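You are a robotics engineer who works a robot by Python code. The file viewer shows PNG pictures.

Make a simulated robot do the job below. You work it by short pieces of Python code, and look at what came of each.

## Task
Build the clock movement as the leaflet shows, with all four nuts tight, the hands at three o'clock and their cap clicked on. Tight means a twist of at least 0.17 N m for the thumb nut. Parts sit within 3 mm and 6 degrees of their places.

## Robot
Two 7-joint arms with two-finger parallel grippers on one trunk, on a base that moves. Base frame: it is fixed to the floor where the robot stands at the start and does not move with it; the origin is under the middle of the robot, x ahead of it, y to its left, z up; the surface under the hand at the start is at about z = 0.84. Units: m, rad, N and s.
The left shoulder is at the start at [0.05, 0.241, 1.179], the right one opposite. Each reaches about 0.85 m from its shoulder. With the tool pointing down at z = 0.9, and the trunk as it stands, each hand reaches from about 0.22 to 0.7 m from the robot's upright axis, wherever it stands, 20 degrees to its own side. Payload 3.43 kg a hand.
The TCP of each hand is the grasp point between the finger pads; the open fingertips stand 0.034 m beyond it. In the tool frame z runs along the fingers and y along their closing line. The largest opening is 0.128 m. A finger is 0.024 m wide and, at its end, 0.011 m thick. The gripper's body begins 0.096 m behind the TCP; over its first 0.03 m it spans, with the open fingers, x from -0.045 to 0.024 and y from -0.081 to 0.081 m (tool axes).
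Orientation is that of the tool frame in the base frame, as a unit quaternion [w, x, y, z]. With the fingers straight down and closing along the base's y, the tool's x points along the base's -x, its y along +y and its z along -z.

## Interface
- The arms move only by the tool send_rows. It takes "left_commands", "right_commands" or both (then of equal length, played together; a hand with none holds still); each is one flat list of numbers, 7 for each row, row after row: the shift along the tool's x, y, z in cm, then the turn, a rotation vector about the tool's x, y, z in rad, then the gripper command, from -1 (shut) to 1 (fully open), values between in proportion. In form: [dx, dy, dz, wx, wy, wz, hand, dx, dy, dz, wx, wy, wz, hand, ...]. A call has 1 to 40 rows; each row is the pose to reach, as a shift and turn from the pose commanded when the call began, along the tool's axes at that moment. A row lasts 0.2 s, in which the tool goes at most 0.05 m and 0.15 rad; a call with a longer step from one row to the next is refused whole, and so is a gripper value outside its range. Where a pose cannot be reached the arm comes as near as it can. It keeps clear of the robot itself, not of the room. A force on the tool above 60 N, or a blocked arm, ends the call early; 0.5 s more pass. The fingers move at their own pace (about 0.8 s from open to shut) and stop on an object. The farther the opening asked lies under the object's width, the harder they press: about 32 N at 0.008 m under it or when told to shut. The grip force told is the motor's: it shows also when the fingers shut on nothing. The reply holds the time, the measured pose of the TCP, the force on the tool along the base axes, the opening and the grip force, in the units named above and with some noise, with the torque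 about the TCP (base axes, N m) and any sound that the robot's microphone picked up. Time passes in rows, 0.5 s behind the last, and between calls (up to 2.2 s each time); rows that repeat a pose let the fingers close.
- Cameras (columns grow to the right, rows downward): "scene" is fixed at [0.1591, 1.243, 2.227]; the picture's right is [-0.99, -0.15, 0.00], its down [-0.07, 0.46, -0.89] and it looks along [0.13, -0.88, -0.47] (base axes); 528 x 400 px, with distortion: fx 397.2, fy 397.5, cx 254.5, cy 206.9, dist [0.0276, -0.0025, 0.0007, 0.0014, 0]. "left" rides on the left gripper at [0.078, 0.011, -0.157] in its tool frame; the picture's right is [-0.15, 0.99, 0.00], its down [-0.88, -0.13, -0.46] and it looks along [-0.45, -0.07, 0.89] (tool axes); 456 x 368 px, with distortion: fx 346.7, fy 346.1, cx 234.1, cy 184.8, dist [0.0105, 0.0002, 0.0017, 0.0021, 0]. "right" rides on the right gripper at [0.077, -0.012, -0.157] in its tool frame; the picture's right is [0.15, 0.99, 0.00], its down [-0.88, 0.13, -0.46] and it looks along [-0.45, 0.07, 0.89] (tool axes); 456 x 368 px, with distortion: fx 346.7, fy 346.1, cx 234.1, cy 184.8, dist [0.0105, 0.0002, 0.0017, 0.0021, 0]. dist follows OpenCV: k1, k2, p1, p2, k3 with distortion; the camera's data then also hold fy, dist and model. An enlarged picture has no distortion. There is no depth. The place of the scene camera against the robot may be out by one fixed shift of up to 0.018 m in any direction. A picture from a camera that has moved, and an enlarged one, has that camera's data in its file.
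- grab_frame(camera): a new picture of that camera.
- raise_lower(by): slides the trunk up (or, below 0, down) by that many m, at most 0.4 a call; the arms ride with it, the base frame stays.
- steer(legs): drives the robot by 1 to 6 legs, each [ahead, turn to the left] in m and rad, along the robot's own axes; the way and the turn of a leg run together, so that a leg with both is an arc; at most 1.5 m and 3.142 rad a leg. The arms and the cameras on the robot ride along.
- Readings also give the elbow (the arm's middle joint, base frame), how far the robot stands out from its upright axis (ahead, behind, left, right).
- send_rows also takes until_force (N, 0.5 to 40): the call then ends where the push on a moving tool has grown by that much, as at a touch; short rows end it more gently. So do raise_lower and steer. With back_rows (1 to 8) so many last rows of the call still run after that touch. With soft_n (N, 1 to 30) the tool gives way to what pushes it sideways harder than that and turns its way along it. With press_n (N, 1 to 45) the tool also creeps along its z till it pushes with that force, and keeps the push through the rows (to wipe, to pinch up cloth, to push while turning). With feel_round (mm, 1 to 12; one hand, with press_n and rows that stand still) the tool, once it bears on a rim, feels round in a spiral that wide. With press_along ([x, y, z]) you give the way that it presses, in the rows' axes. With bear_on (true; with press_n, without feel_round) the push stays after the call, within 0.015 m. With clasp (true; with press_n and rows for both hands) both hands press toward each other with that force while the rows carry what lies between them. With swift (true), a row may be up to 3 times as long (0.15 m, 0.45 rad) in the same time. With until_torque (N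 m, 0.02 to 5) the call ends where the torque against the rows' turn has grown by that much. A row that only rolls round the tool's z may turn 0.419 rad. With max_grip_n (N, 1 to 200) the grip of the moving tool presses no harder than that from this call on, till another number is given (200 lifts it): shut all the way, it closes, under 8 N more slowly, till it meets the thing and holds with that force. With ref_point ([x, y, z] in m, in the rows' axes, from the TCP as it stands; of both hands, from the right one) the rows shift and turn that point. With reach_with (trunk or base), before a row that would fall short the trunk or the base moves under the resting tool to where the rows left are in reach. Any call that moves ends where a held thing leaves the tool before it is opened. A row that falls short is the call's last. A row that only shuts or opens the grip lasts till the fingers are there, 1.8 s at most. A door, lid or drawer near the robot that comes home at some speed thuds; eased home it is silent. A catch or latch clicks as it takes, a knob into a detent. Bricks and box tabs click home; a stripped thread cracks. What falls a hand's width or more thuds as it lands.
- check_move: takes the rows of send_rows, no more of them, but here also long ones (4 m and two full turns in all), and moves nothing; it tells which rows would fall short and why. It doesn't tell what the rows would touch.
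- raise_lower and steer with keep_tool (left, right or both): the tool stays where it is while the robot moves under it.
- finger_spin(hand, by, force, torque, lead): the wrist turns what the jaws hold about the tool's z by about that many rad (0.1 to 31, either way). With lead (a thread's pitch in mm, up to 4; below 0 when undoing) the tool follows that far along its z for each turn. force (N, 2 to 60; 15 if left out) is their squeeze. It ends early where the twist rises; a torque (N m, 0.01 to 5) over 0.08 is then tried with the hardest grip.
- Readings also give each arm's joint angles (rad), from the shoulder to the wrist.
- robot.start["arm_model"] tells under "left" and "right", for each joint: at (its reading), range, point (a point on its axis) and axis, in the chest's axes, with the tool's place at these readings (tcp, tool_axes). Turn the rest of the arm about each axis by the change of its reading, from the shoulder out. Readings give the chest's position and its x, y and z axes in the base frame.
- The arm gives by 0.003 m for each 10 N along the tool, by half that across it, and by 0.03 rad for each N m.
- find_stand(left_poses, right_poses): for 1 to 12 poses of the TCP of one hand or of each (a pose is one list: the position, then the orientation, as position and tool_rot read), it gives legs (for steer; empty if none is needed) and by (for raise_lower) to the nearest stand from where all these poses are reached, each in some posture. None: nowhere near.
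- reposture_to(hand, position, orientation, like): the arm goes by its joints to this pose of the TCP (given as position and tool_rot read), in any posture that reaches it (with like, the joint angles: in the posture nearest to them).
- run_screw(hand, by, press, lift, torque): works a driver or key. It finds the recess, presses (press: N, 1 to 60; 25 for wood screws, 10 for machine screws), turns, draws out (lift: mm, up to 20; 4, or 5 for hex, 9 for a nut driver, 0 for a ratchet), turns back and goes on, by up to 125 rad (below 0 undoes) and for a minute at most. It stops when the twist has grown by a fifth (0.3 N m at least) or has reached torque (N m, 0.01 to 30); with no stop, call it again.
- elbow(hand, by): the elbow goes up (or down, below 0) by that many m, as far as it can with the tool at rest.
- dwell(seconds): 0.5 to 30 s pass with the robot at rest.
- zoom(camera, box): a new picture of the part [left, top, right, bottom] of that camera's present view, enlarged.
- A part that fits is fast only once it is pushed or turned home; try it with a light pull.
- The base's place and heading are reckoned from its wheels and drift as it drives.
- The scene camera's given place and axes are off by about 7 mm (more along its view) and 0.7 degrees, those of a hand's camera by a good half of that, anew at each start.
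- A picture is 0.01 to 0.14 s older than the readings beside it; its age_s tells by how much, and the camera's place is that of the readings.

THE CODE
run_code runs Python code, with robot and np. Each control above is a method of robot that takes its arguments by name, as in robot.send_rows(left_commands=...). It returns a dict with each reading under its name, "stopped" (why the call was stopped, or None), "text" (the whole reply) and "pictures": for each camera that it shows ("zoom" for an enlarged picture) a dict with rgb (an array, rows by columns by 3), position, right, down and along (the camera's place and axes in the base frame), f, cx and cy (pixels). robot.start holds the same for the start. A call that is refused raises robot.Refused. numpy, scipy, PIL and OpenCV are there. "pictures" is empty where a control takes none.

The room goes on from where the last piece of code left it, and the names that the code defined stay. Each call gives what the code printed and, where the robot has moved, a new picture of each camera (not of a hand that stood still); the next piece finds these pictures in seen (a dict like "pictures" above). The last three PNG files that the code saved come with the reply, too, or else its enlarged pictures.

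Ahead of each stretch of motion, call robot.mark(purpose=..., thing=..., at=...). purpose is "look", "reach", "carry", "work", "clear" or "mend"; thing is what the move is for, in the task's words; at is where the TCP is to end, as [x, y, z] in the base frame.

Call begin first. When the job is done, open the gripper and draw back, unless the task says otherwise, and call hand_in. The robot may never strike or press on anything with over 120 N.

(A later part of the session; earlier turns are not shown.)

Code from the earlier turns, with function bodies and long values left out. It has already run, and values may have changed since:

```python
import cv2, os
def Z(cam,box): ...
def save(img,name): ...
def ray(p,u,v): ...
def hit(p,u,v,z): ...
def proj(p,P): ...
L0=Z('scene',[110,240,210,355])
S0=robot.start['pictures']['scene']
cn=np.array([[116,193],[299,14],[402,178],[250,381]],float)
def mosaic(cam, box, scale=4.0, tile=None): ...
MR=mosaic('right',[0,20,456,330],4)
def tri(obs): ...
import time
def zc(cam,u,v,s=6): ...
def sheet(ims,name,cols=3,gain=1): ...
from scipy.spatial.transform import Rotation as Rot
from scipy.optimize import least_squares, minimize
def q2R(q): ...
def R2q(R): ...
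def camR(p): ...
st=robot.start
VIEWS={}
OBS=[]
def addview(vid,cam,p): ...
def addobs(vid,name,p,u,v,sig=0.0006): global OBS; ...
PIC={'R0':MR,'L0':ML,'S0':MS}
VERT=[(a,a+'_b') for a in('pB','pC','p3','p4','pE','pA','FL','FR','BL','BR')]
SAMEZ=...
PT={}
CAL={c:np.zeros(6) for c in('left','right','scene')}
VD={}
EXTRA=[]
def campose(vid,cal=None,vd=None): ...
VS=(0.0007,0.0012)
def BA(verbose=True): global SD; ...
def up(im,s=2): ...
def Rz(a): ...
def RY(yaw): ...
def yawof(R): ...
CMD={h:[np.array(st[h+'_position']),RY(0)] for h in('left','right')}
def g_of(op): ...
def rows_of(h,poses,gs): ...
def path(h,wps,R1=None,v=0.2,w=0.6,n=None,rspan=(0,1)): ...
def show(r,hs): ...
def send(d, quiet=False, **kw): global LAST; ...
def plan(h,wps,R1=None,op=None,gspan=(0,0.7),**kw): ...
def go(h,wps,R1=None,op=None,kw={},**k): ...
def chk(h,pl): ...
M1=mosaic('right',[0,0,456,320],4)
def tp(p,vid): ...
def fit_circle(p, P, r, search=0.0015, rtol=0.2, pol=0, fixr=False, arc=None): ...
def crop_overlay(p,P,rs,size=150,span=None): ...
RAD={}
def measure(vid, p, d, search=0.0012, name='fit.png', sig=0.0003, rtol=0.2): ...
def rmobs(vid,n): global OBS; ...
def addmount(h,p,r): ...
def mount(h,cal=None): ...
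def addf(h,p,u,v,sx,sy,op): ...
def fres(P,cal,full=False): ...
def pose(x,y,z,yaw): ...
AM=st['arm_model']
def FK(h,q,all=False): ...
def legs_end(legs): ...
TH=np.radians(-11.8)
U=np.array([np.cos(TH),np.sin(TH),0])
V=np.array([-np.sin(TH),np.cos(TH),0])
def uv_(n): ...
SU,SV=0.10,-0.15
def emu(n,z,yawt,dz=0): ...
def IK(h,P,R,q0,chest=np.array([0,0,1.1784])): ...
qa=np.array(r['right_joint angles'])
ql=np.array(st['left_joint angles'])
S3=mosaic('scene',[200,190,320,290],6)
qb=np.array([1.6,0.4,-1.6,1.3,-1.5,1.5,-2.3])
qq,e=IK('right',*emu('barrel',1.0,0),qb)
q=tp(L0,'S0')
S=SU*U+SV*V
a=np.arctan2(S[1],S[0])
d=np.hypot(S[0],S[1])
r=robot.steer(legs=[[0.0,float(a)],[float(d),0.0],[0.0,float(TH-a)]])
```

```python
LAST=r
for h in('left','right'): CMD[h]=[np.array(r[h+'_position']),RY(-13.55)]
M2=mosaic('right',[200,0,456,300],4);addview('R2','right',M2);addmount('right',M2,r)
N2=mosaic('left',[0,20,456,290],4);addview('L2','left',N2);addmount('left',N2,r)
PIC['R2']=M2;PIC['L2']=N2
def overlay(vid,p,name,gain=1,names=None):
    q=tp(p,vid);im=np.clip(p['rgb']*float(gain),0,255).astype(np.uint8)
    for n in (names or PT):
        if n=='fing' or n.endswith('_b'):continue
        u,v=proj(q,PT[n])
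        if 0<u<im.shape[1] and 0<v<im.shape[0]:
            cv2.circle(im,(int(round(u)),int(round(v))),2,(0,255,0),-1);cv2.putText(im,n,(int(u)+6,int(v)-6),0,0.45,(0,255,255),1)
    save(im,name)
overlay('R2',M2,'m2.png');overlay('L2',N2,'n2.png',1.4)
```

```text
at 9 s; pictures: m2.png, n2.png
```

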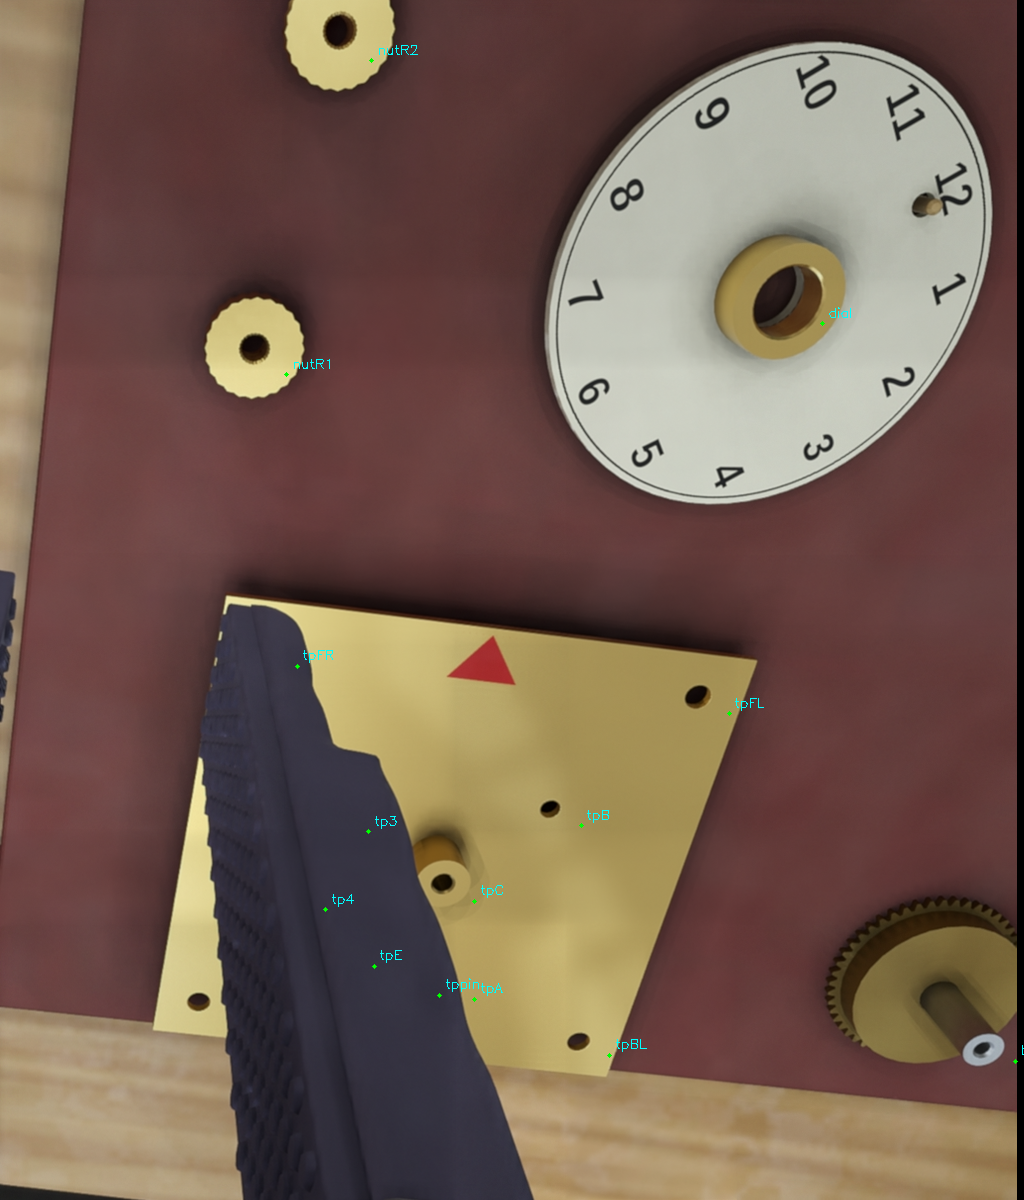

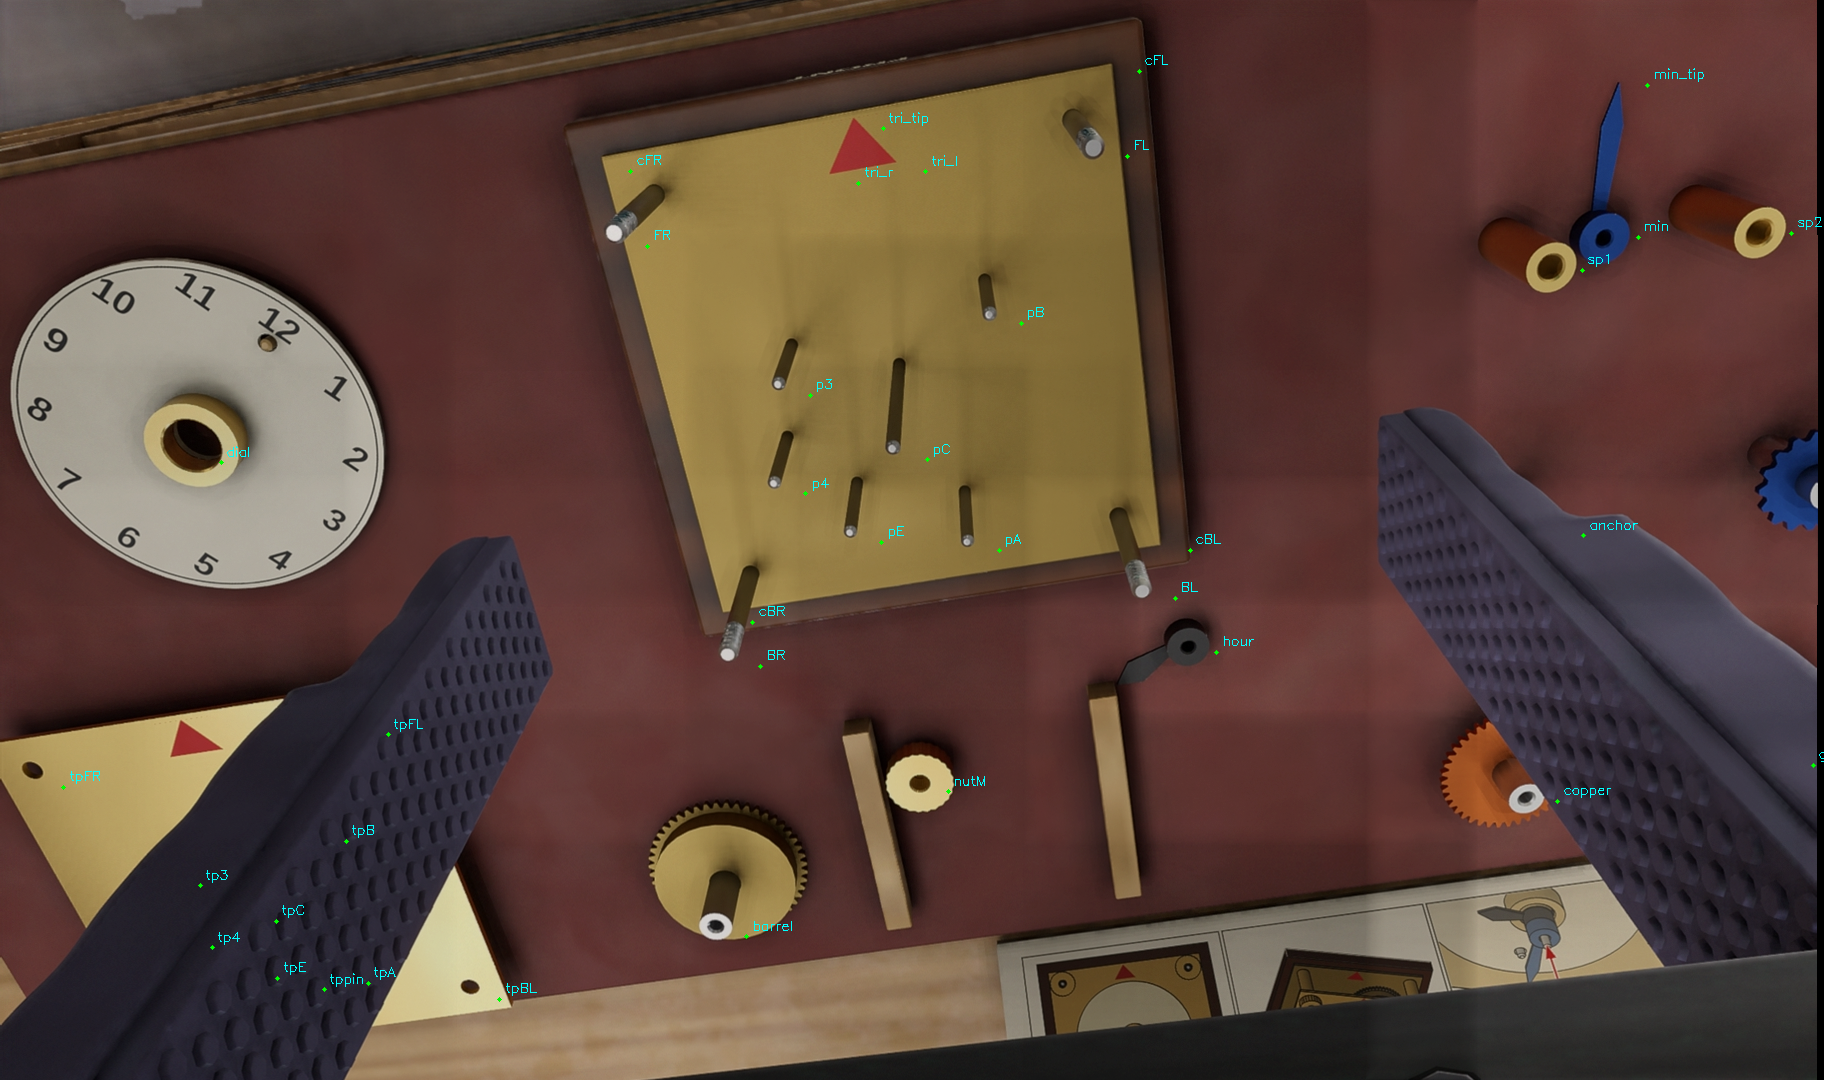

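```python
GRP=np.zeros(6);OLD={'R0','L0','R1','S0'}
OBS=[o for o in OBS if o[0]!='dummy'];VIEWS.pop('dummy',None);VD.pop('dummy',None)
def campose(vid):
    V_=VIEWS[vid]; c=CAL[V_['cam']]; d=VD.get(vid,np.zeros(6))
    R=Rot.from_rotvec(d[3:]).as_matrix()@V_['R']@Rot.from_rotvec(c[3:]).as_matrix(); C=V_['pos']+V_['R']@c[:3]+d[:3]
    if vid in OLD:
        G=Rot.from_rotvec(GRP[3:]).as_matrix();c0=np.array([0.45,-0.28,0.87]);C=G@(C-c0)+c0+GRP[:3];R=G@R
    return C,R
from scipy.sparse import lil_matrix
FREE=['fing']
def BA(verbose=True):
    global SD,GRP
    names=sorted({o[1] for o in OBS}|set(FREE)); vids=[v for v in VIEWS if any(o[0]==v for o in OBS)]; cams=['left','right','scene']
    for n in names:
        if n not in PT:
            o=[o for o in OBS if o[1]==n][0]; c,R=campose(o[0]); d=R@np.array([o[2],o[3],1]); PT[n]=c+d*(0.87-c[2])/d[2]
    ni={n:i for i,n in enumerate(names)}; vi={v:i for i,v in enumerate(vids)};nv=len(vids)
    x0=np.concatenate([CAL[c] for c in cams]+[GRP]+[VD.get(v,np.zeros(6)) for v in vids]+[PT[n] for n in names])
    ov=np.array([vi[o[0]] for o in OBS]);on=np.array([ni[o[1]] for o in OBS]);oxy=np.array([o[2:4] for o in OBS]);osg=np.array([o[4] for o in OBS])
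    vpos=np.array([VIEWS[v]['pos'] for v in vids]);vR=np.array([VIEWS[v]['R'] for v in vids]);vc=np.array([cams.index(VIEWS[v]['cam']) for v in vids]);old=np.array([v in OLD for v in vids])
    P0=np.array([PT[n] for n in names]);c0=np.array([0.45,-0.28,0.87])
    va=np.array([(ni[a],ni[b]) for a,b in VERT if a in ni and b in ni]);sz=[[ni[a] for a in g if a in ni] for g in SAMEZ];sz=[g for g in sz if len(g)>1]
    cs=np.array([[.003]*3+[.005]*3]*2+[[.012]*3+[.01]*3])
    def res(x,full=False):
        cal=x[:18].reshape(3,6);g=x[18:24];vd=x[24:24+6*nv].reshape(-1,6);P=x[24+6*nv:].reshape(-1,3)
        Rc=Rot.from_rotvec(cal[:,3:].copy()).as_matrix()[vc];Rd=Rot.from_rotvec(vd[:,3:].copy()).as_matrix()
        R=Rd@vR@Rc;C=vpos+np.einsum('nij,nj->ni',vR,cal[vc,:3])+vd[:,:3]
        G=Rot.from_rotvec(g[3:].copy()).as_matrix();R[old]=G@R[old];C[old]=(C[old]-c0)@G.T+c0+g[:3]
        q=np.einsum('nji,nj->ni',R[ov],P[on]-C[ov]); e=(q[:,:2]/q[:,2:]-oxy)
        if full: return e*q[:,2:],e
        r=[(e/osg[:,None]).ravel(),(cal/cs).ravel(),g/[.02,.02,.0005,.0007,.0007,.03],(vd/np.array([VS[0]]*3+[VS[1]]*3)).ravel(),((P-P0)/0.3).ravel(),((P[va[:,0],:2]-P[va[:,1],:2])/0.0002).ravel()]
        for gq in sz: z=P[gq,2];r.append((z-z.mean())/0.0001)
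        for f in EXTRA: r.append(np.atleast_1d(f(lambda n:P[ni[n]],dict(zip(cams,cal)))))
        return np.concatenate(r)
    s=least_squares(res,x0,loss='soft_l1',f_scale=2.0,x_scale=0.001,max_nfev=25,ftol=1e-5)
    x=s.x
    for i,c in enumerate(cams): CAL[c]=x[6*i:6*i+6]
    GRP=x[18:24]
    for v in vids: VD[v]=x[24+6*vi[v]:30+6*vi[v]]
    for n in names: PT[n]=x[24+6*nv+3*ni[n]:][:3].copy()
    e,ea=res(x,True); cov=np.linalg.inv(s.jac.T@s.jac); sd=np.sqrt(np.diag(cov))
    SD={n:sd[24+6*nv+3*ni[n]:][:3] for n in names}
    if verbose:
        print('cost',round(s.cost,1),'nobs',len(OBS),'rms mm',round(np.sqrt((e**2).mean())*1e3,3),'grp',(GRP*1e3).round(1))
        for i,c in enumerate(cams[:2]): print(c,(CAL[c]*1e3).round(1),'+-',(sd[6*i:6*i+6]*1e3).round(1),'mount',mount(c)[0])
        print('big:',[(o[0],o[1],(ee*1e3).round(1).tolist()) for o,ee,a in zip(OBS,e,ea) if np.linalg.norm(a)>3*o[4]])
def pp(*ns):
    for n in ns: print(n,PT[n],(SD[n]*1e3).round(1))
RAD['tpBR']=RAD['tpBL'];SAMEZ[-1].append('tpBR')
ims=measure('R2',M2,dict(nutR2=(340,30),nutR1=(255,347),dial=(788,301),tpFL=(698,696),tpB=(550,808),tpC=(443,882),tpBL=(578,1041),tpBR=(198,1001),barrel=(983,1049)),name=None)
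ims+=measure('L2',N2,dict(FR=(614,233),FL=(1093,148),BL=(1142,591),BR=(727,654),pB=(990,314),pC=(892,448),p3=(778,384),p4=(774,483),pE=(850,532),pA=(967,541),dial=(192,442),hour=(1188,646),nutM=(920,783),barrel=(716,926),copper=(1526,798),sp1=(1551,267),sp2=(1760,232),min=(1604,238),tpFR=(32,770),tpBL=(470,987)),name=None)
for n,(u,v) in dict(tri_tip=(853,118),tri_r=(829,174),tri_l=(896,162),cFR=(602,157),cFL=(1112,64),cBL=(1160,544),cBR=(723,612),pB_b=(985,279),pC_b=(899,363),p3_b=(792,344),p4_b=(788,436),pE_b=(857,482),pA_b=(965,490),FR_b=(657,192),BL_b=(1118,514),FL_b=(1072,118),BR_b=(751,572),min_tip=(1619,82),hour_tip=(1118,685)).items(): addobs('L2',n,N2,u,v,0.001)
addobs('R1','hour_tip',M1,1322,925,0.001);addobs('R0','hour_tip',MR,1144,954,0.001)
sheet(ims,'fit.png',cols=10)
t=time.time();BA();print(time.time()-t)
for v in VD: print(v,(VD[v]*1e3).round(2))
pp(*[n for n in PT if not n.endswith('_b') or n=='pC_b'])
```

```text
cost 173.7 nobs 183 rms mm 0.533 grp [-0.9 -0.6  0.   0.1 -0.5 -4.5]
left [-1.1 -3.2 -4.8 -9.7  2.5 -2.7] +- [0.4 0.5 1.1 1.6 1.5 1.5] mount [ 0.0819  0.0097 -0.16  ]
right [ 2.5 -5.6 -1.9 -0.3  3.3 -4.4] +- [0.4 0.5 1.1 1.5 1.5 1.4] mount [ 0.0835 -0.009  -0.1568]
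big: [('R1', 'pC', [0.2, -0.1]), ('L2', 'hour_tip', [-8.1, 0.2]), ('R1', 'hour_tip', [2.7, -0.1])]
6.69602108001709
R0 [-0.44 -0.56  0.13 -0.61 -1.57 -0.71]
L0 [ 0.21  0.19 -0.18  0.82 -0.59 -1.18]
S0 [ 0.01  0.19 -0.01 -0.03 -0.02  0.14]
R1 [ 0.09  0.1   0.14  0.32  0.88 -0.21]
R2 [ 4.67  6.46 -0.08  1.7  -0.81  2.93]
L2 [ 3.46  6.56  0.99 -0.23 -1.53  4.49]
BL [ 0.5286 -0.2391  0.9234] [2.6 5.  1.4]
BR [ 0.5028 -0.3607  0.9234] [2.6 5.  1.4]
FL [ 0.407  -0.2133  0.9233] [2.6 5.  1.4]
FR [ 0.3812 -0.3348  0.9233] [2.6 5.  1.4]
anchor [ 0.5759 -0.1134  0.8854] [2.7 5.  1.5]
barrel [ 0.6191 -0.4267  0.8854] [2.7 5.  1.5]
blue [ 0.5936 -0.0302  0.8854] [2.8 5.1 1.5]
cBL [ 0.5436 -0.2291  0.8641] [2.6 5.  1.5]
cBR [ 0.5125 -0.3754  0.8641] [2.6 5.  1.5]
cFL [ 0.3971 -0.1983  0.8641] [2.6 5.  1.5]
cFR [ 0.3664 -0.3446  0.8641] [2.6 5.  1.5]
cap [0.4653 0.1047 0.8581] [2.9 5.1 1.9]
copper [ 0.6731 -0.1392  0.8854] [2.7 5.  1.5]
dial [ 0.3957 -0.5067  0.8666] [2.6 5.  1.5]
gold [ 0.6909 -0.0548  0.8854] [3.1 5.3 1.5]
hour [ 0.5889 -0.2318  0.8551] [2.6 5.  1.5]
min [ 0.5007 -0.0723  0.8552] [2.7 5.  1.6]
min_tip [ 0.4594 -0.0584  0.8479] [2.7 5.  1.7]
nutL [0.7017 0.0517 0.8606] [3.2 5.4 1.5]
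nutM [ 0.6037 -0.34    0.8606] [2.6 5.  1.5]
nutR1 [ 0.3976 -0.6366  0.8606] [2.6 5.  1.5]
nutR2 [ 0.3278 -0.6141  0.8606] [2.6 5.  1.5]
p3 [ 0.4369 -0.3159  0.9067] [2.6 5.  1.4]
p4 [ 0.4635 -0.3294  0.9067] [2.6 5.  1.4]
pA [ 0.5018 -0.2833  0.9067] [2.6 5.  1.4]
pB [ 0.4404 -0.2532  0.9067] [2.6 5.  1.4]
pC [ 0.4552 -0.2873  0.9437] [2.6 5.  1.4]
pC_b [ 0.455  -0.2871  0.8641] [2.6 5.  1.5]
pE [ 0.4861 -0.3148  0.9067] [2.6 5.  1.4]
silver [0.6111 0.053  0.8854] [2.8 5.1 1.5]
sp1 [ 0.492  -0.0996  0.8871] [2.7 5.  1.5]
sp2 [ 0.5041 -0.0428  0.8871] [2.7 5.  1.5]
sp3 [0.5161 0.014  0.8871] [2.8 5.1 1.5]
sp4 [0.5281 0.0707 0.8871] [2.8 5.1 1.5]
tpA [ 0.5988 -0.5857  0.8623] [2.7 5.  1.5]
tpB [ 0.5375 -0.5556  0.8623] [2.6 5.  1.5]
tpBL [ 0.6257 -0.5418  0.8622] [2.7 5.  1.5]
tpC [ 0.5518 -0.5896  0.8759] [2.7 5.  1.5]
tppin [ 0.5914 -0.5982  0.8685] [2.8 5.  1.9]
tri_l [ 0.3992 -0.265   0.8641] [2.6 5.  1.5]
tri_r [ 0.3948 -0.2844  0.8641] [2.6 5.  1.5]
tri_tip [ 0.3836 -0.2718  0.8641] [2.6 5.  1.5]
fing [0.0117 0.0005 0.0334] [0.1 0.2 0.8]
tp3 [ 0.5339 -0.6182  0.8623] [2.7 5.  1.5]
tp4 [ 0.5605 -0.6317  0.8623] [2.7 5.  1.5]
tpE [ 0.5831 -0.6172  0.8623] [2.7 5.  1.5]
tpFL [ 0.5041 -0.5159  0.8623] [2.6 5.  1.5]
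tpFR [ 0.4781 -0.6372  0.8623] [2.7 5.  1.5]
hour_tip [ 0.5839 -0.2662  0.8691] [5.4 5.4 7. ]
tpBR [ 0.5991 -0.663   0.8628] [2.8 5.  1.5]
at 9 s; pictures: fit.png
```

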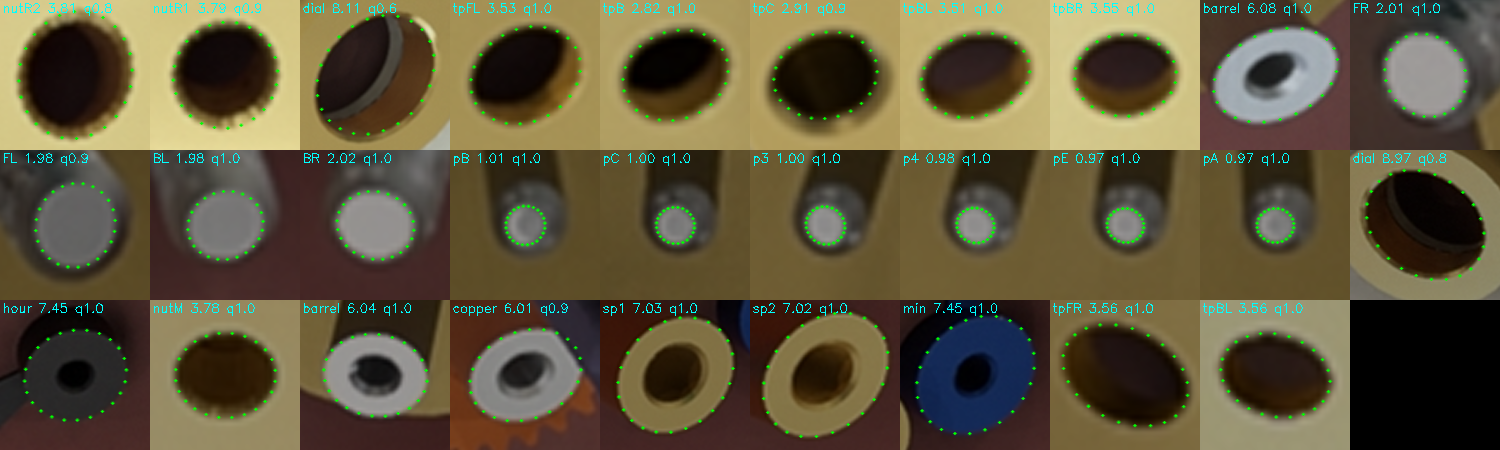

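```python
import inspect
_ls=least_squares
def GN(res,x0,nobs,iters=6):
    x=x0.copy()
    for it in range(iters):
        r0=res(x);J=np.empty((len(r0),len(x)))
        if it<3 or it==iters-1:
            for i in range(len(x)):
                xx=x.copy();xx[i]+=1e-6;J[:,i]=(res(xx)-r0)/1e-6
            Jk=J
        J=Jk;w=np.ones(len(r0))
        if it>0:
            m=np.linalg.norm(r0[:2*nobs].reshape(-1,2),axis=1);w[:2*nobs]=np.repeat(1/np.sqrt(1+(m/3)**2),2)
        Jw=J*w[:,None];dx=np.linalg.solve(Jw.T@Jw,-Jw.T@(r0*w));x=x+dx
    class S_: pass
    s=S_();s.x=x;s.jac=Jw;s.cost=0.5*((res(x)*w)**2).sum();return s
def least_squares(f,x0,**k):
    if k.get('max_nfev')==25: return GN(f,x0,len(OBS))
    return _ls(f,x0,**k)
rmobs('R2','dial');rmobs('R2','tpC');addobs('R2','tpC',M2,444,883,0.0007)
t=time.time();BA();print(time.time()-t)
for v in VD: print(v,(VD[v]*1e3).round(2))
pp(*[n for n in PT if not n.endswith('_b') or n=='pC_b'])
```

```text
cost 53.3 nobs 182 rms mm 0.293 grp [-4.3 -8.  -0.3  0.1 -0.3 -9.9]
left [-1.  -3.5 -4.4 -9.1  1.6 -1.2] +- [0.3 0.4 0.9 1.4 1.4 1.2] mount [ 0.082   0.0098 -0.1596]
right [ 2.6 -5.6 -2.   1.2  2.7 -3.7] +- [0.3 0.4 1.  1.4 1.4 1.2] mount [ 0.0835 -0.0088 -0.1568]
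big: [('R1', 'pC', [0.4, -0.2])]
1.1949081420898438
R0 [-0.24 -0.25 -0.06 -0.66 -1.28 -0.23]
L0 [ 0.22 -0.   -0.28  0.63 -0.23 -0.04]
S0 [ 0.01  0.02 -0.03  0.03 -0.05  0.04]
R1 [ 0.01  0.22 -0.18  0.46  1.07  0.43]
R2 [-0.41  0.1   0.05  0.06  0.5   0.17]
L2 [ 0.41 -0.08  0.51 -0.97 -0.62  0.37]
BL [ 0.5246 -0.247   0.9228] [0.8 0.7 1.2]
BR [ 0.4982 -0.3682  0.9228] [0.7 0.6 1.2]
FL [ 0.4034 -0.2204  0.9228] [0.7 0.7 1.2]
FR [ 0.3769 -0.3417  0.9228] [0.7 0.6 1.2]
anchor [ 0.5728 -0.1217  0.8847] [0.9 0.8 1.2]
barrel [ 0.6139 -0.4349  0.8847] [0.9 0.7 1.2]
blue [ 0.5909 -0.0387  0.8847] [1.  1.  1.2]
cBL [ 0.5396 -0.2371  0.8636] [0.9 0.8 1.2]
cBR [ 0.5077 -0.3831  0.8636] [0.9 0.7 1.2]
cFL [ 0.3935 -0.2054  0.8636] [0.8 0.7 1.2]
cFR [ 0.362  -0.3514  0.8636] [0.7 0.7 1.2]
cap [0.4637 0.097  0.8572] [1.2 1.2 1.7]
copper [ 0.6695 -0.1481  0.8847] [1.  0.9 1.2]
dial [ 0.3904 -0.5136  0.8661] [0.7 0.6 1.3]
gold [ 0.6886 -0.0644  0.8847] [1.7 1.9 1.2]
hour [ 0.5849 -0.2401  0.8545] [0.9 0.7 1.3]
min [ 0.4978 -0.0802  0.8545] [0.9 0.9 1.3]
min_tip [ 0.4566 -0.066   0.8473] [0.9 0.9 1.4]
nutL [0.7004 0.0418 0.8597] [1.8 1.9 1.3]
nutM [ 0.5992 -0.3482  0.8597] [0.9 0.7 1.3]
nutR1 [ 0.3917 -0.6437  0.8597] [0.7 0.7 1.3]
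nutR2 [ 0.3219 -0.6208  0.8597] [0.7 0.7 1.3]
p3 [ 0.4327 -0.3231  0.9062] [0.7 0.6 1.2]
p4 [ 0.4592 -0.3367  0.9062] [0.7 0.6 1.2]
pA [ 0.4976 -0.2909  0.9062] [0.8 0.6 1.2]
pB [ 0.4366 -0.2605  0.9062] [0.7 0.7 1.2]
pC [ 0.451  -0.2946  0.9433] [0.7 0.6 1.1]
pC_b [ 0.4509 -0.2945  0.8636] [0.7 0.7 1.2]
pE [ 0.4818 -0.3223  0.9062] [0.7 0.6 1.2]
silver [0.6089 0.0443 0.8847] [1.1 1.1 1.2]
sp1 [ 0.489  -0.1074  0.8864] [0.9 0.8 1.2]
sp2 [ 0.5014 -0.0507  0.8864] [0.9 0.9 1.2]
sp3 [0.5138 0.0059 0.8864] [1.  1.  1.2]
sp4 [0.5261 0.0626 0.8864] [1.1 1.1 1.2]
tpA [ 0.5929 -0.5936  0.8617] [0.9 0.7 1.3]
tpB [ 0.5318 -0.5632  0.8617] [0.8 0.7 1.2]
tpBL [ 0.6198 -0.5498  0.8617] [0.9 0.7 1.3]
tpC [ 0.5457 -0.5969  0.8763] [0.9 0.7 1.3]
tppin [ 0.5853 -0.606   0.868 ] [1.2 0.9 1.7]
tri_l [ 0.3952 -0.272   0.8636] [0.7 0.7 1.2]
tri_r [ 0.3908 -0.2914  0.8636] [0.7 0.7 1.2]
tri_tip [ 0.3796 -0.2788  0.8636] [0.7 0.7 1.2]
fing [0.0118 0.0007 0.0341] [0.1 0.2 0.7]
tp3 [ 0.5279 -0.6258  0.8617] [0.8 0.7 1.3]
tp4 [ 0.5543 -0.6395  0.8617] [0.9 0.8 1.3]
tpE [ 0.577  -0.625   0.8617] [0.9 0.8 1.3]
tpFL [ 0.4986 -0.5234  0.8617] [0.8 0.6 1.2]
tpFR [ 0.472  -0.6446  0.8617] [0.8 0.8 1.3]
hour_tip [ 0.5937 -0.2682  0.8483] [1.2 0.8 1.8]
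tpBR [ 0.5934 -0.671   0.8617] [1.  0.8 1.3]
at 9 s; pictures: none, as the robot has not moved
```

```python
TY=-12.3;TH=np.radians(TY);U=np.array([np.cos(TH),np.sin(TH),0]);V=np.array([-np.sin(TH),np.cos(TH),0]);Zv=np.array([0,0,1.])
def IKw(h,P,R,q0):
    C=np.array(LAST['chest position']);A=np.array(LAST['chest axes']).T
    return IK(h,A.T@(np.array(P)-C),A.T@R,q0,chest=np.zeros(3))
tgt=np.array([0.585,-0.44,1.04])
qq,e=IKw('right',tgt,RY(TY),qb);print(qq,e)
robot.mark(purpose='reach',thing='barrel',at=[0.614,-0.435,0.905])
try:
    r=robot.reposture_to(hand='right',position=[float(x) for x in tgt],orientation=[float(x) for x in R2q(RY(TY))],like=[float(x) for x in qq])
    CMD['right']=[tgt,RY(TY)];LAST=r;print(r['text'])
except robot.Refused as ex: print('refused',ex)
```

```text
[ 1.8586  0.3349 -1.7713  1.0957 -1.2829  1.6053 -2.4249] 0.0009005797663300247
clock: 14.0
left_position: [0.4206, -0.268, 1.1317]
left_tool_rot: [0.0, 0.117, 0.993, 0.0]
left_force: [0.4, 0.1, -0.9]
left_ft_torque: [0.01, 0.01, 0.0]
left_opening: 0.128
left_grasp_force: 0.1
left_joint angles: [2.107, 0.206, -1.58, 1.623, 2.1, -1.642, 1.435]
left_elbow: [0.4324, 0.0321, 1.3355]
right_position: [0.5844, -0.4391, 1.0392]
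right_tool_rot: [-0.001, 0.107, 0.994, -0.002]
right_force: [-0.4, -0.2, 0.2]
right_ft_torque: [-0.01, -0.03, 0.03]
right_opening: 0.03
right_grasp_force: 0.0
right_joint angles: [1.833, 0.339, -1.717, 1.098, -1.326, 1.635, -2.414]
right_elbow: [0.316, -0.568, 1.253]
trunk travel left (down, up): [-0.35, 0.051]
robot x, y, heading: [0.059, -0.1773, -0.233]
stands out: [0.62, 0.28, 0.336, 0.393]
chest position: [0.0608, -0.1724, 1.1784]
chest axes: [[0.9723, -0.2339, 0.0], [0.2339, 0.9723, 0.0], [0.0001, 0.0, 1.0]]
at 14 s; pictures: scene, right
```

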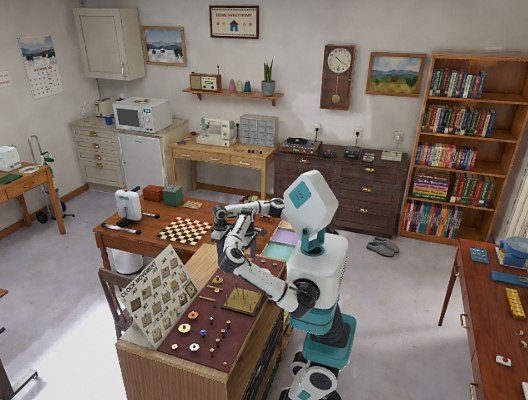

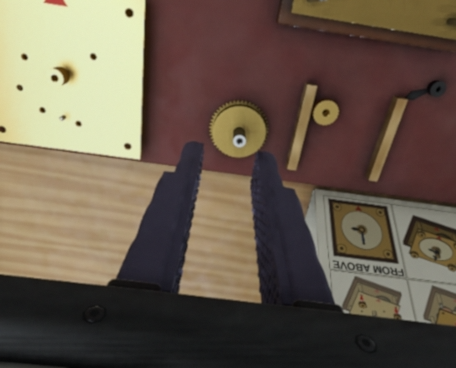

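```python
RTOL={}
def look(h,names,search=0.002,name='fit.png',ba=True,qmin=0.6,s=5):
    vid='%s%d'%(h[0].upper(),len(VIEWS))
    p=robot.grab_frame(camera=h)['pictures'][h];addview(vid,h,p);addmount(h,p,LAST);PIC[vid]=p
    q0=tp(p,vid);tiles=[];ims=[];out={}
    for n in names:
        u,v=proj(q0,PT[n])
        if not(4<u<452 and 4<v<330): continue
        z=None;dist=np.linalg.norm(PT[n]-q0['position'])
        for t in tiles:
            a,b=proj(tp(t,vid),PT[n]);m=(RAD[n][0]+search)*1.2/dist*t['f']+5
            if m<a<t['rgb'].shape[1]-m and m<b<t['rgb'].shape[0]-m: z=t;break
        if z is None: z=zc(h,u,v,s);tiles.append(z)
        q=tp(z,vid);f=fit_circle(q,PT[n],RAD[n][0],search=search,pol=RAD[n][1],rtol=RTOL.get(n,0.08))
        if f is None: print(n,'failed');continue
        a,b=proj(q,f['P']);ok=f['q']>qmin
        if ok: addobs(vid,n,z,a,b,0.0003);out[n]=((f['P']-PT[n])[:2]*1e3).round(1).tolist()
        im=crop_overlay(q,f['P'],[f['r']]);cv2.putText(im,'%s %.2f q%.1f'%(n,f['r']*1e3,f['q']),(2,12),0,0.42,(0,255,255) if ok else (255,0,0),1);ims.append(im)
    print(vid,out)
    if name and ims: sheet(ims,name,cols=min(10,len(ims)))
    if ba: BA();print('VD',(VD[vid]*1e3).round(1))
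    return vid
RAD['tpC']=(0.0034,-1);RTOL['tpC']=0.05;RAD['dial']=(0.009,-1);RTOL['dial']=0.04
for n in('sp1','sp2','sp3','sp4'):RAD[n]=(0.007,1)
v=look('right',['barrel','nutM','hour','tpFL','tpBL','tpB','tpA','tpE','tp4','tp3','tpC','tppin'])
pp('barrel','pB','pC')
```

```text
R6 {'barrel': [-0.7, 1.7], 'nutM': [-1.1, 0.9], 'hour': [-1.2, 0.4], 'tpFL': [-0.2, 1.5], 'tpBL': [-0.2, 1.6], 'tpB': [-0.1, 1.5], 'tpA': [-0.1, 1.5], 'tpE': [0.0, 1.4], 'tp4': [0.1, 1.3], 'tp3': [-0.0, 1.3], 'tpC': [0.1, 1.5], 'tppin': [-0.2, 1.4]}
cost 65.1 nobs 194 rms mm 0.289 grp [-4.6 -7.1 -0.4 -0.5 -0.4 -9.3]
left [-1.  -3.4 -4.5 -8.8  1.9 -1.8] +- [0.3 0.4 0.9 1.4 1.4 1.2] mount [ 0.0819  0.0098 -0.1596]
right [ 2.4 -5.6 -2.   1.9  4.3 -3.4] +- [0.3 0.4 1.  1.3 1.2 1.2] mount [ 0.0834 -0.0093 -0.1568]
big: [('R1', 'pC', [0.4, -0.2])]
VD [ 0.2 -1.1  0.6  1.9 -0.2 -1.3]
barrel [ 0.6136 -0.4337  0.8845] [0.7 0.5 1.2]
pB [ 0.436  -0.2596  0.906 ] [0.6 0.6 1.1]
pC [ 0.4505 -0.2937  0.9432] [0.6 0.5 1.1]
at 14 s; pictures: fit.png
```

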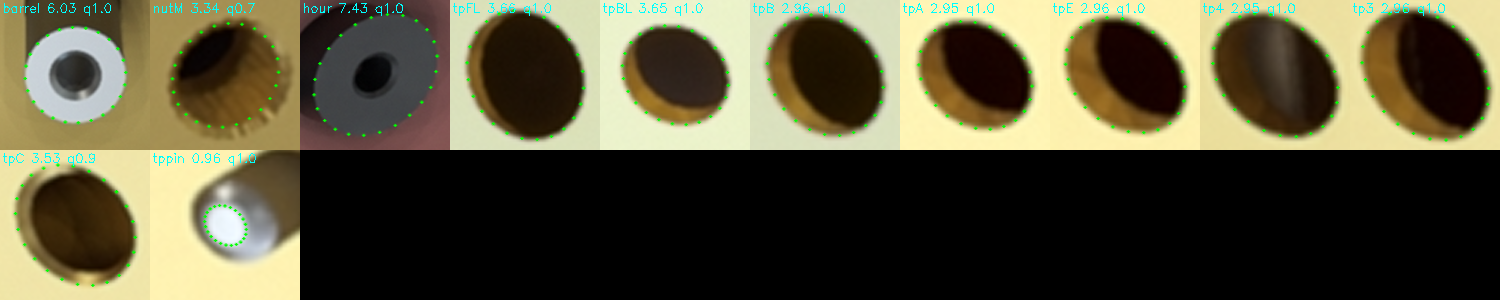

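```python
rmobs('R6','nutM')
def toolpose(vid):
    C,R=campose(vid);t,Rm=mount(VIEWS[vid]['cam']);Rt=R@Rm.T;return C-Rt@t,Rt
OFF={'left':np.zeros(3),'right':np.zeros(3)}   # world(BA) minus reading
def setoff(vid):
    h=VIEWS[vid]['cam'];OFF[h]=toolpose(vid)[0]-np.array(LAST[h+'_position']);return (OFF[h]*1e3).round(1)
def W2C(h,X): return np.array(X)-OFF[h]
print(setoff('R6'))
def both(pa,pb):
    n=max(len(pa[0]),len(pb[0]));f=lambda p:(p[0]+[p[0][-1]]*(n-len(p[0])),p[1]+[p[1][-1]]*(n-len(p[1])));return f(pa),f(pb)
G=W2C('right',PT['barrel']+[0,0,0.021])
pr=plan('right',[G+[-0.002,0,0.05],G],v=0.1)
pl=plan('left',[(0.47,-0.03,1.10)],RY(-55),op=0.03,n=len(pr[0]))
print(len(pr[0]));chk('right',pr);chk('left',pl)
r=send({'right':pr,'left':pl})
```

```text
[ 0.6 -1.4  0.7]
10
every row is in reach
every row is in reach
right pos [0.613, -0.4313, 0.9051] err mm [0.  1.  0.3] rot err mrad [-4.  0.  0.] F [-0.5, 0.8, 1.0] T [0.0, 0.01, -0.05] open 0.03 grip 0.1 q [1.6, 0.237, -1.798, 0.942, -1.419, 1.414, -2.473]
left pos [0.4697, -0.0299, 1.1021] err mm [-0.3  0.1  2.1] rot err mrad [-4.  2. -0.] F [0.3, 0.4, 0.7] T [0.0, -0.02, -0.01] open 0.0305 grip 0.0 q [1.95, 0.984, -1.473, 2.053, 1.96, -1.826, 0.405]
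{'clock': 16.5, "left joints allow a turn about the tool's z of": [3.491, -2.618], "right joints allow a turn about the tool's z of": [5.585, -0.524], 'chest position': [0.0607, -0.1721, 1.1815]}
at 16 s; pictures: scene, right, left
```

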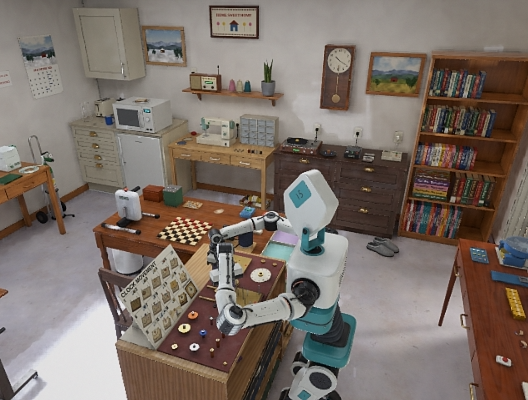

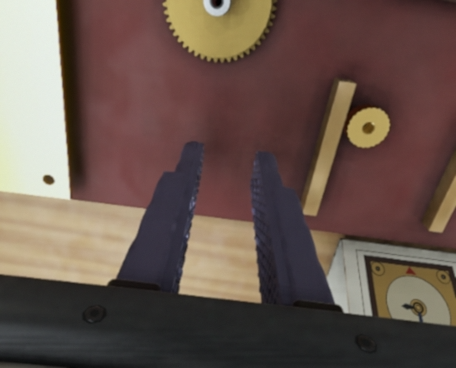

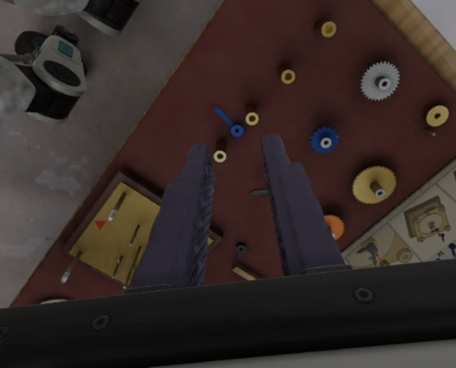

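```python
M3=mosaic('right',[0,0,456,260],3);addview('R7','right',M3);addmount('right',M3,r);PIC['R7']=M3
overlay('R7',M3,'m3.png')
S4=mosaic('scene',[160,240,290,375],6); save(S4['rgb'],'ms.png')
N3=mosaic('left',[40,0,456,300],4);addview('L8','left',N3);addmount('left',N3,r);PIC['L8']=N3
overlay('L8',N3,'n3.png',1.5)
print(r['text'])
```

```text
clock: 16.5
left_position: [0.4697, -0.0299, 1.1021]
left_tool_rot: [0.0, 0.462, 0.887, -0.002]
left_force: [0.3, 0.4, 0.7]
left_ft_torque: [0.0, -0.02, -0.01]
left_opening: 0.0305
left_grasp_force: 0.0
left_joint angles: [1.95, 0.984, -1.473, 2.053, 1.96, -1.826, 0.405]
left_elbow: [0.3951, 0.2504, 1.2512]
right_position: [0.613, -0.4313, 0.9051]
right_tool_rot: [0.0, 0.107, 0.994, -0.002]
right_force: [-0.5, 0.8, 1.0]
right_ft_torque: [0.0, 0.01, -0.05]
right_opening: 0.03
right_grasp_force: 0.1
right_joint angles: [1.6, 0.237, -1.798, 0.942, -1.419, 1.414, -2.473]
right_elbow: [0.3394, -0.5446, 1.1857]
left joints allow a turn about the tool's z of: [3.491, -2.618]
right joints allow a turn about the tool's z of: [5.585, -0.524]
trunk travel left (down, up): [-0.35, 0.051]
robot x, y, heading: [0.059, -0.1773, -0.233]
stands out: [0.645, 0.28, 0.55, 0.365]
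chest position: [0.0607, -0.1721, 1.1815]
chest axes: [[0.9723, -0.2339, 0.0], [0.2339, 0.9723, 0.0], [0.0, 0.0, 1.0]]
at 16 s; pictures: m3.png, ms.png, n3.png
```

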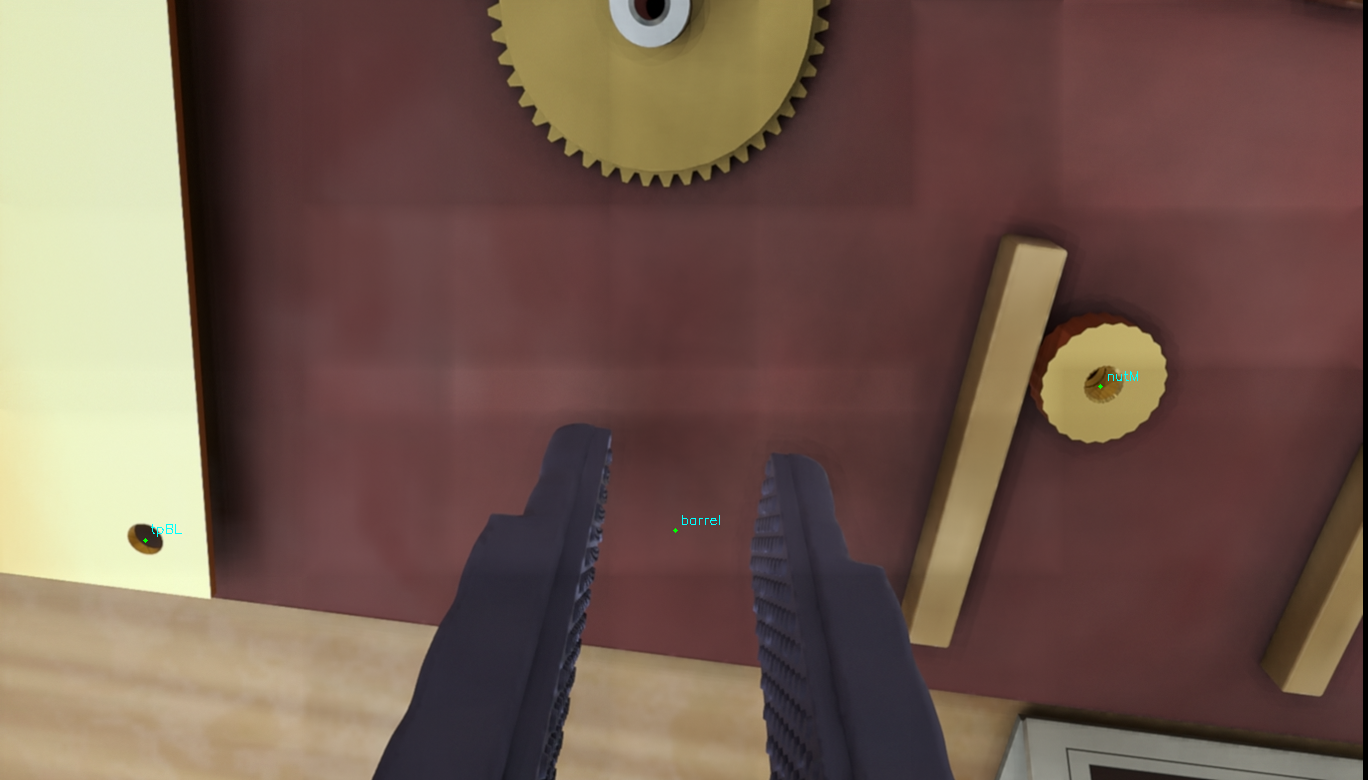

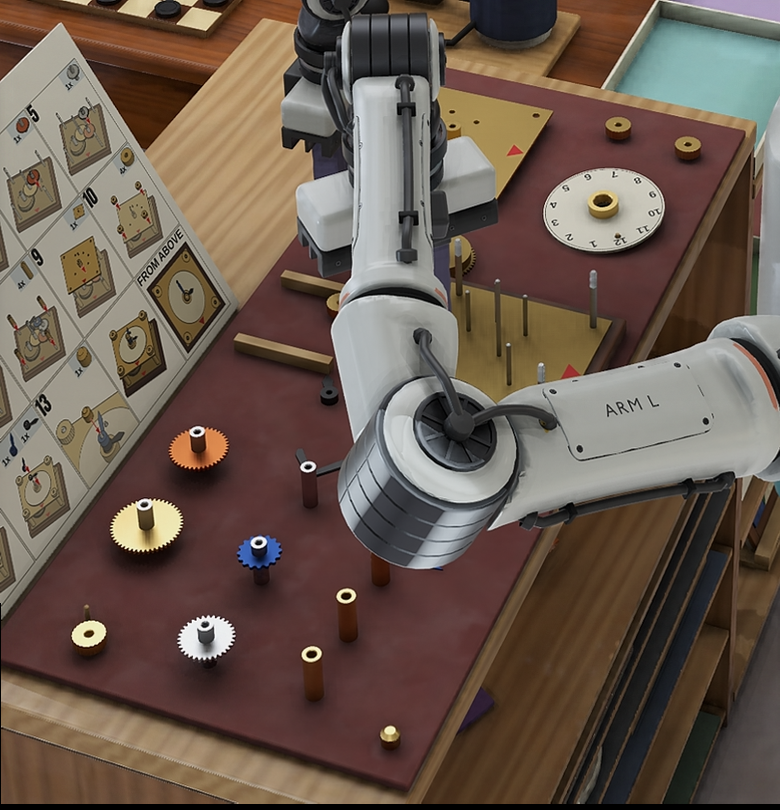

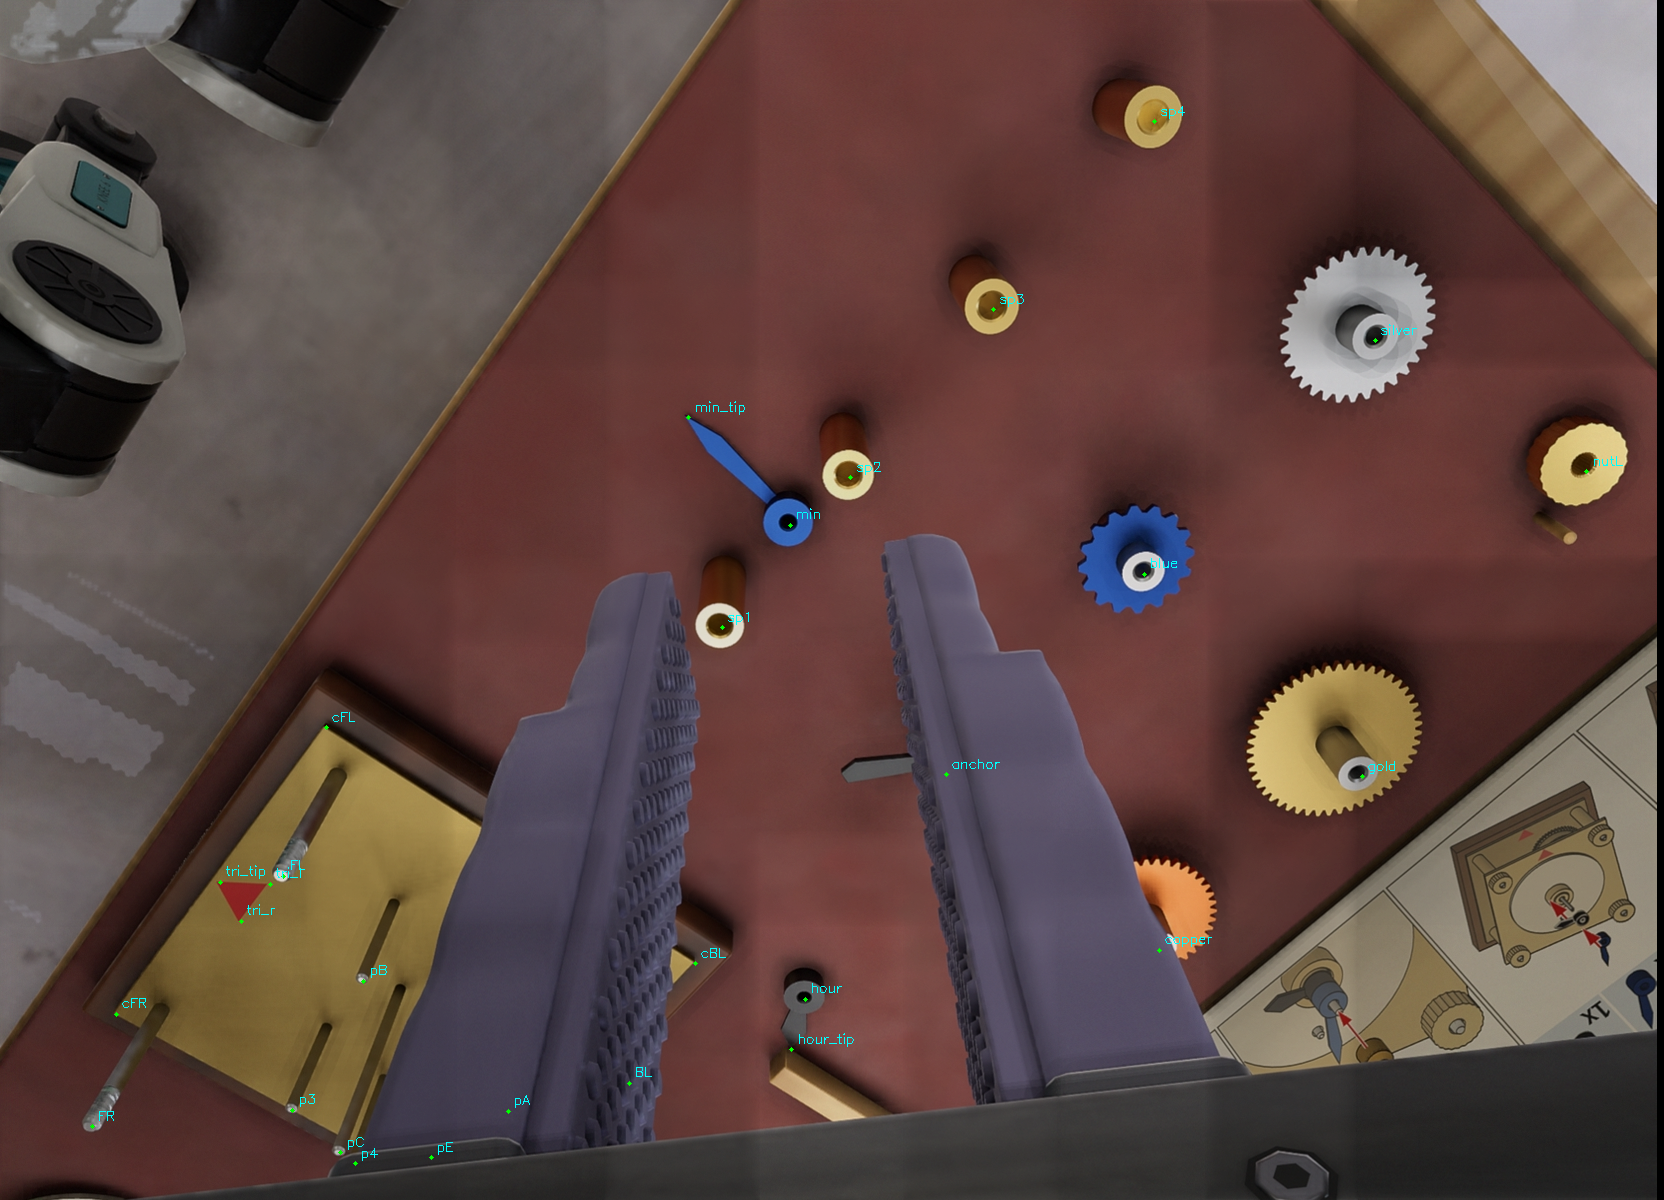

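```python
RAD['nutM']=RAD['nutL']=RAD['nutR1']=RAD['nutR2']=(0.0038,-1)
ims=measure('R7',M3,dict(tpBL=None),name=None)
addobs('R7','nutM',M3,1104,383,0.001)
ims+=measure('L8',N3,{n:None for n in('sp1','sp2','sp3','sp4','silver','blue','gold','min','hour','FL','FR','pB','pC','p3','nutL')},name=None,search=0.002,rtol=0.1)
for n,(u,v) in dict(min_tip=(687,416),cFL=(326,727),cFR=(115,1014),tri_tip=(219,881),tri_r=(240,921)).items(): addobs('L8',n,N3,u,v,0.001)
sheet(ims,'fit.png',cols=10)
BA();print(VD['R7']*1e3,VD['L8']*1e3)
q=tp(M3,'R7');P=hit(q,650,6,PT['barrel'][2])
f=fit_circle(q,P,0.006,arc=(-80,60),rtol=0.05);print(P,f)
f2=fit_circle(q,[P[0],P[1],P[2]-0.022],0.0265,arc=(-80,60),rtol=0.1);print(f2)
pp('barrel','pB','gold')
```

```text
cost 69.8 nobs 215 rms mm 0.288 grp [-5.  -7.1 -0.2 -0.3 -0.4 -8.4]
left [-1.4 -3.1 -4.8 -8.7  3.  -1.8] +- [0.3 0.4 0.9 1.2 1.1 1.1] mount [ 0.0821  0.0096 -0.1596]
right [ 2.4 -5.5 -2.   1.9  4.8 -3.4] +- [0.3 0.4 0.9 1.2 1.1 1.1] mount [ 0.0834 -0.0094 -0.1568]
big: [('R1', 'pC', [0.6, -0.2])]
[ 0.2688 -0.1166 -0.1902  0.1677 -0.0958 -0.5779] [ 0.2762 -0.1634 -0.3741 -0.0266 -0.1897 -0.4516]
[ 0.5263 -0.4308  0.8848] {'P': array([ 0.5257, -0.4309,  0.8848]), 'r': np.float64(0.006061576347653266), 'q': np.float64(1.0), 'score': np.float64(5.626612500789715)}
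{'P': array([ 0.5259, -0.4307,  0.8628]), 'r': np.float64(0.026423606151803128), 'q': np.float64(0.7777777777777778), 'score': np.float64(2.9400167566172835)}
barrel [ 0.6133 -0.4334  0.8848] [0.5 0.4 1.1]
pB [ 0.4357 -0.2595  0.9064] [0.5 0.4 1. ]
gold [ 0.6863 -0.0632  0.8848] [0.7 0.6 1.1]
at 16 s; pictures: fit.png
```

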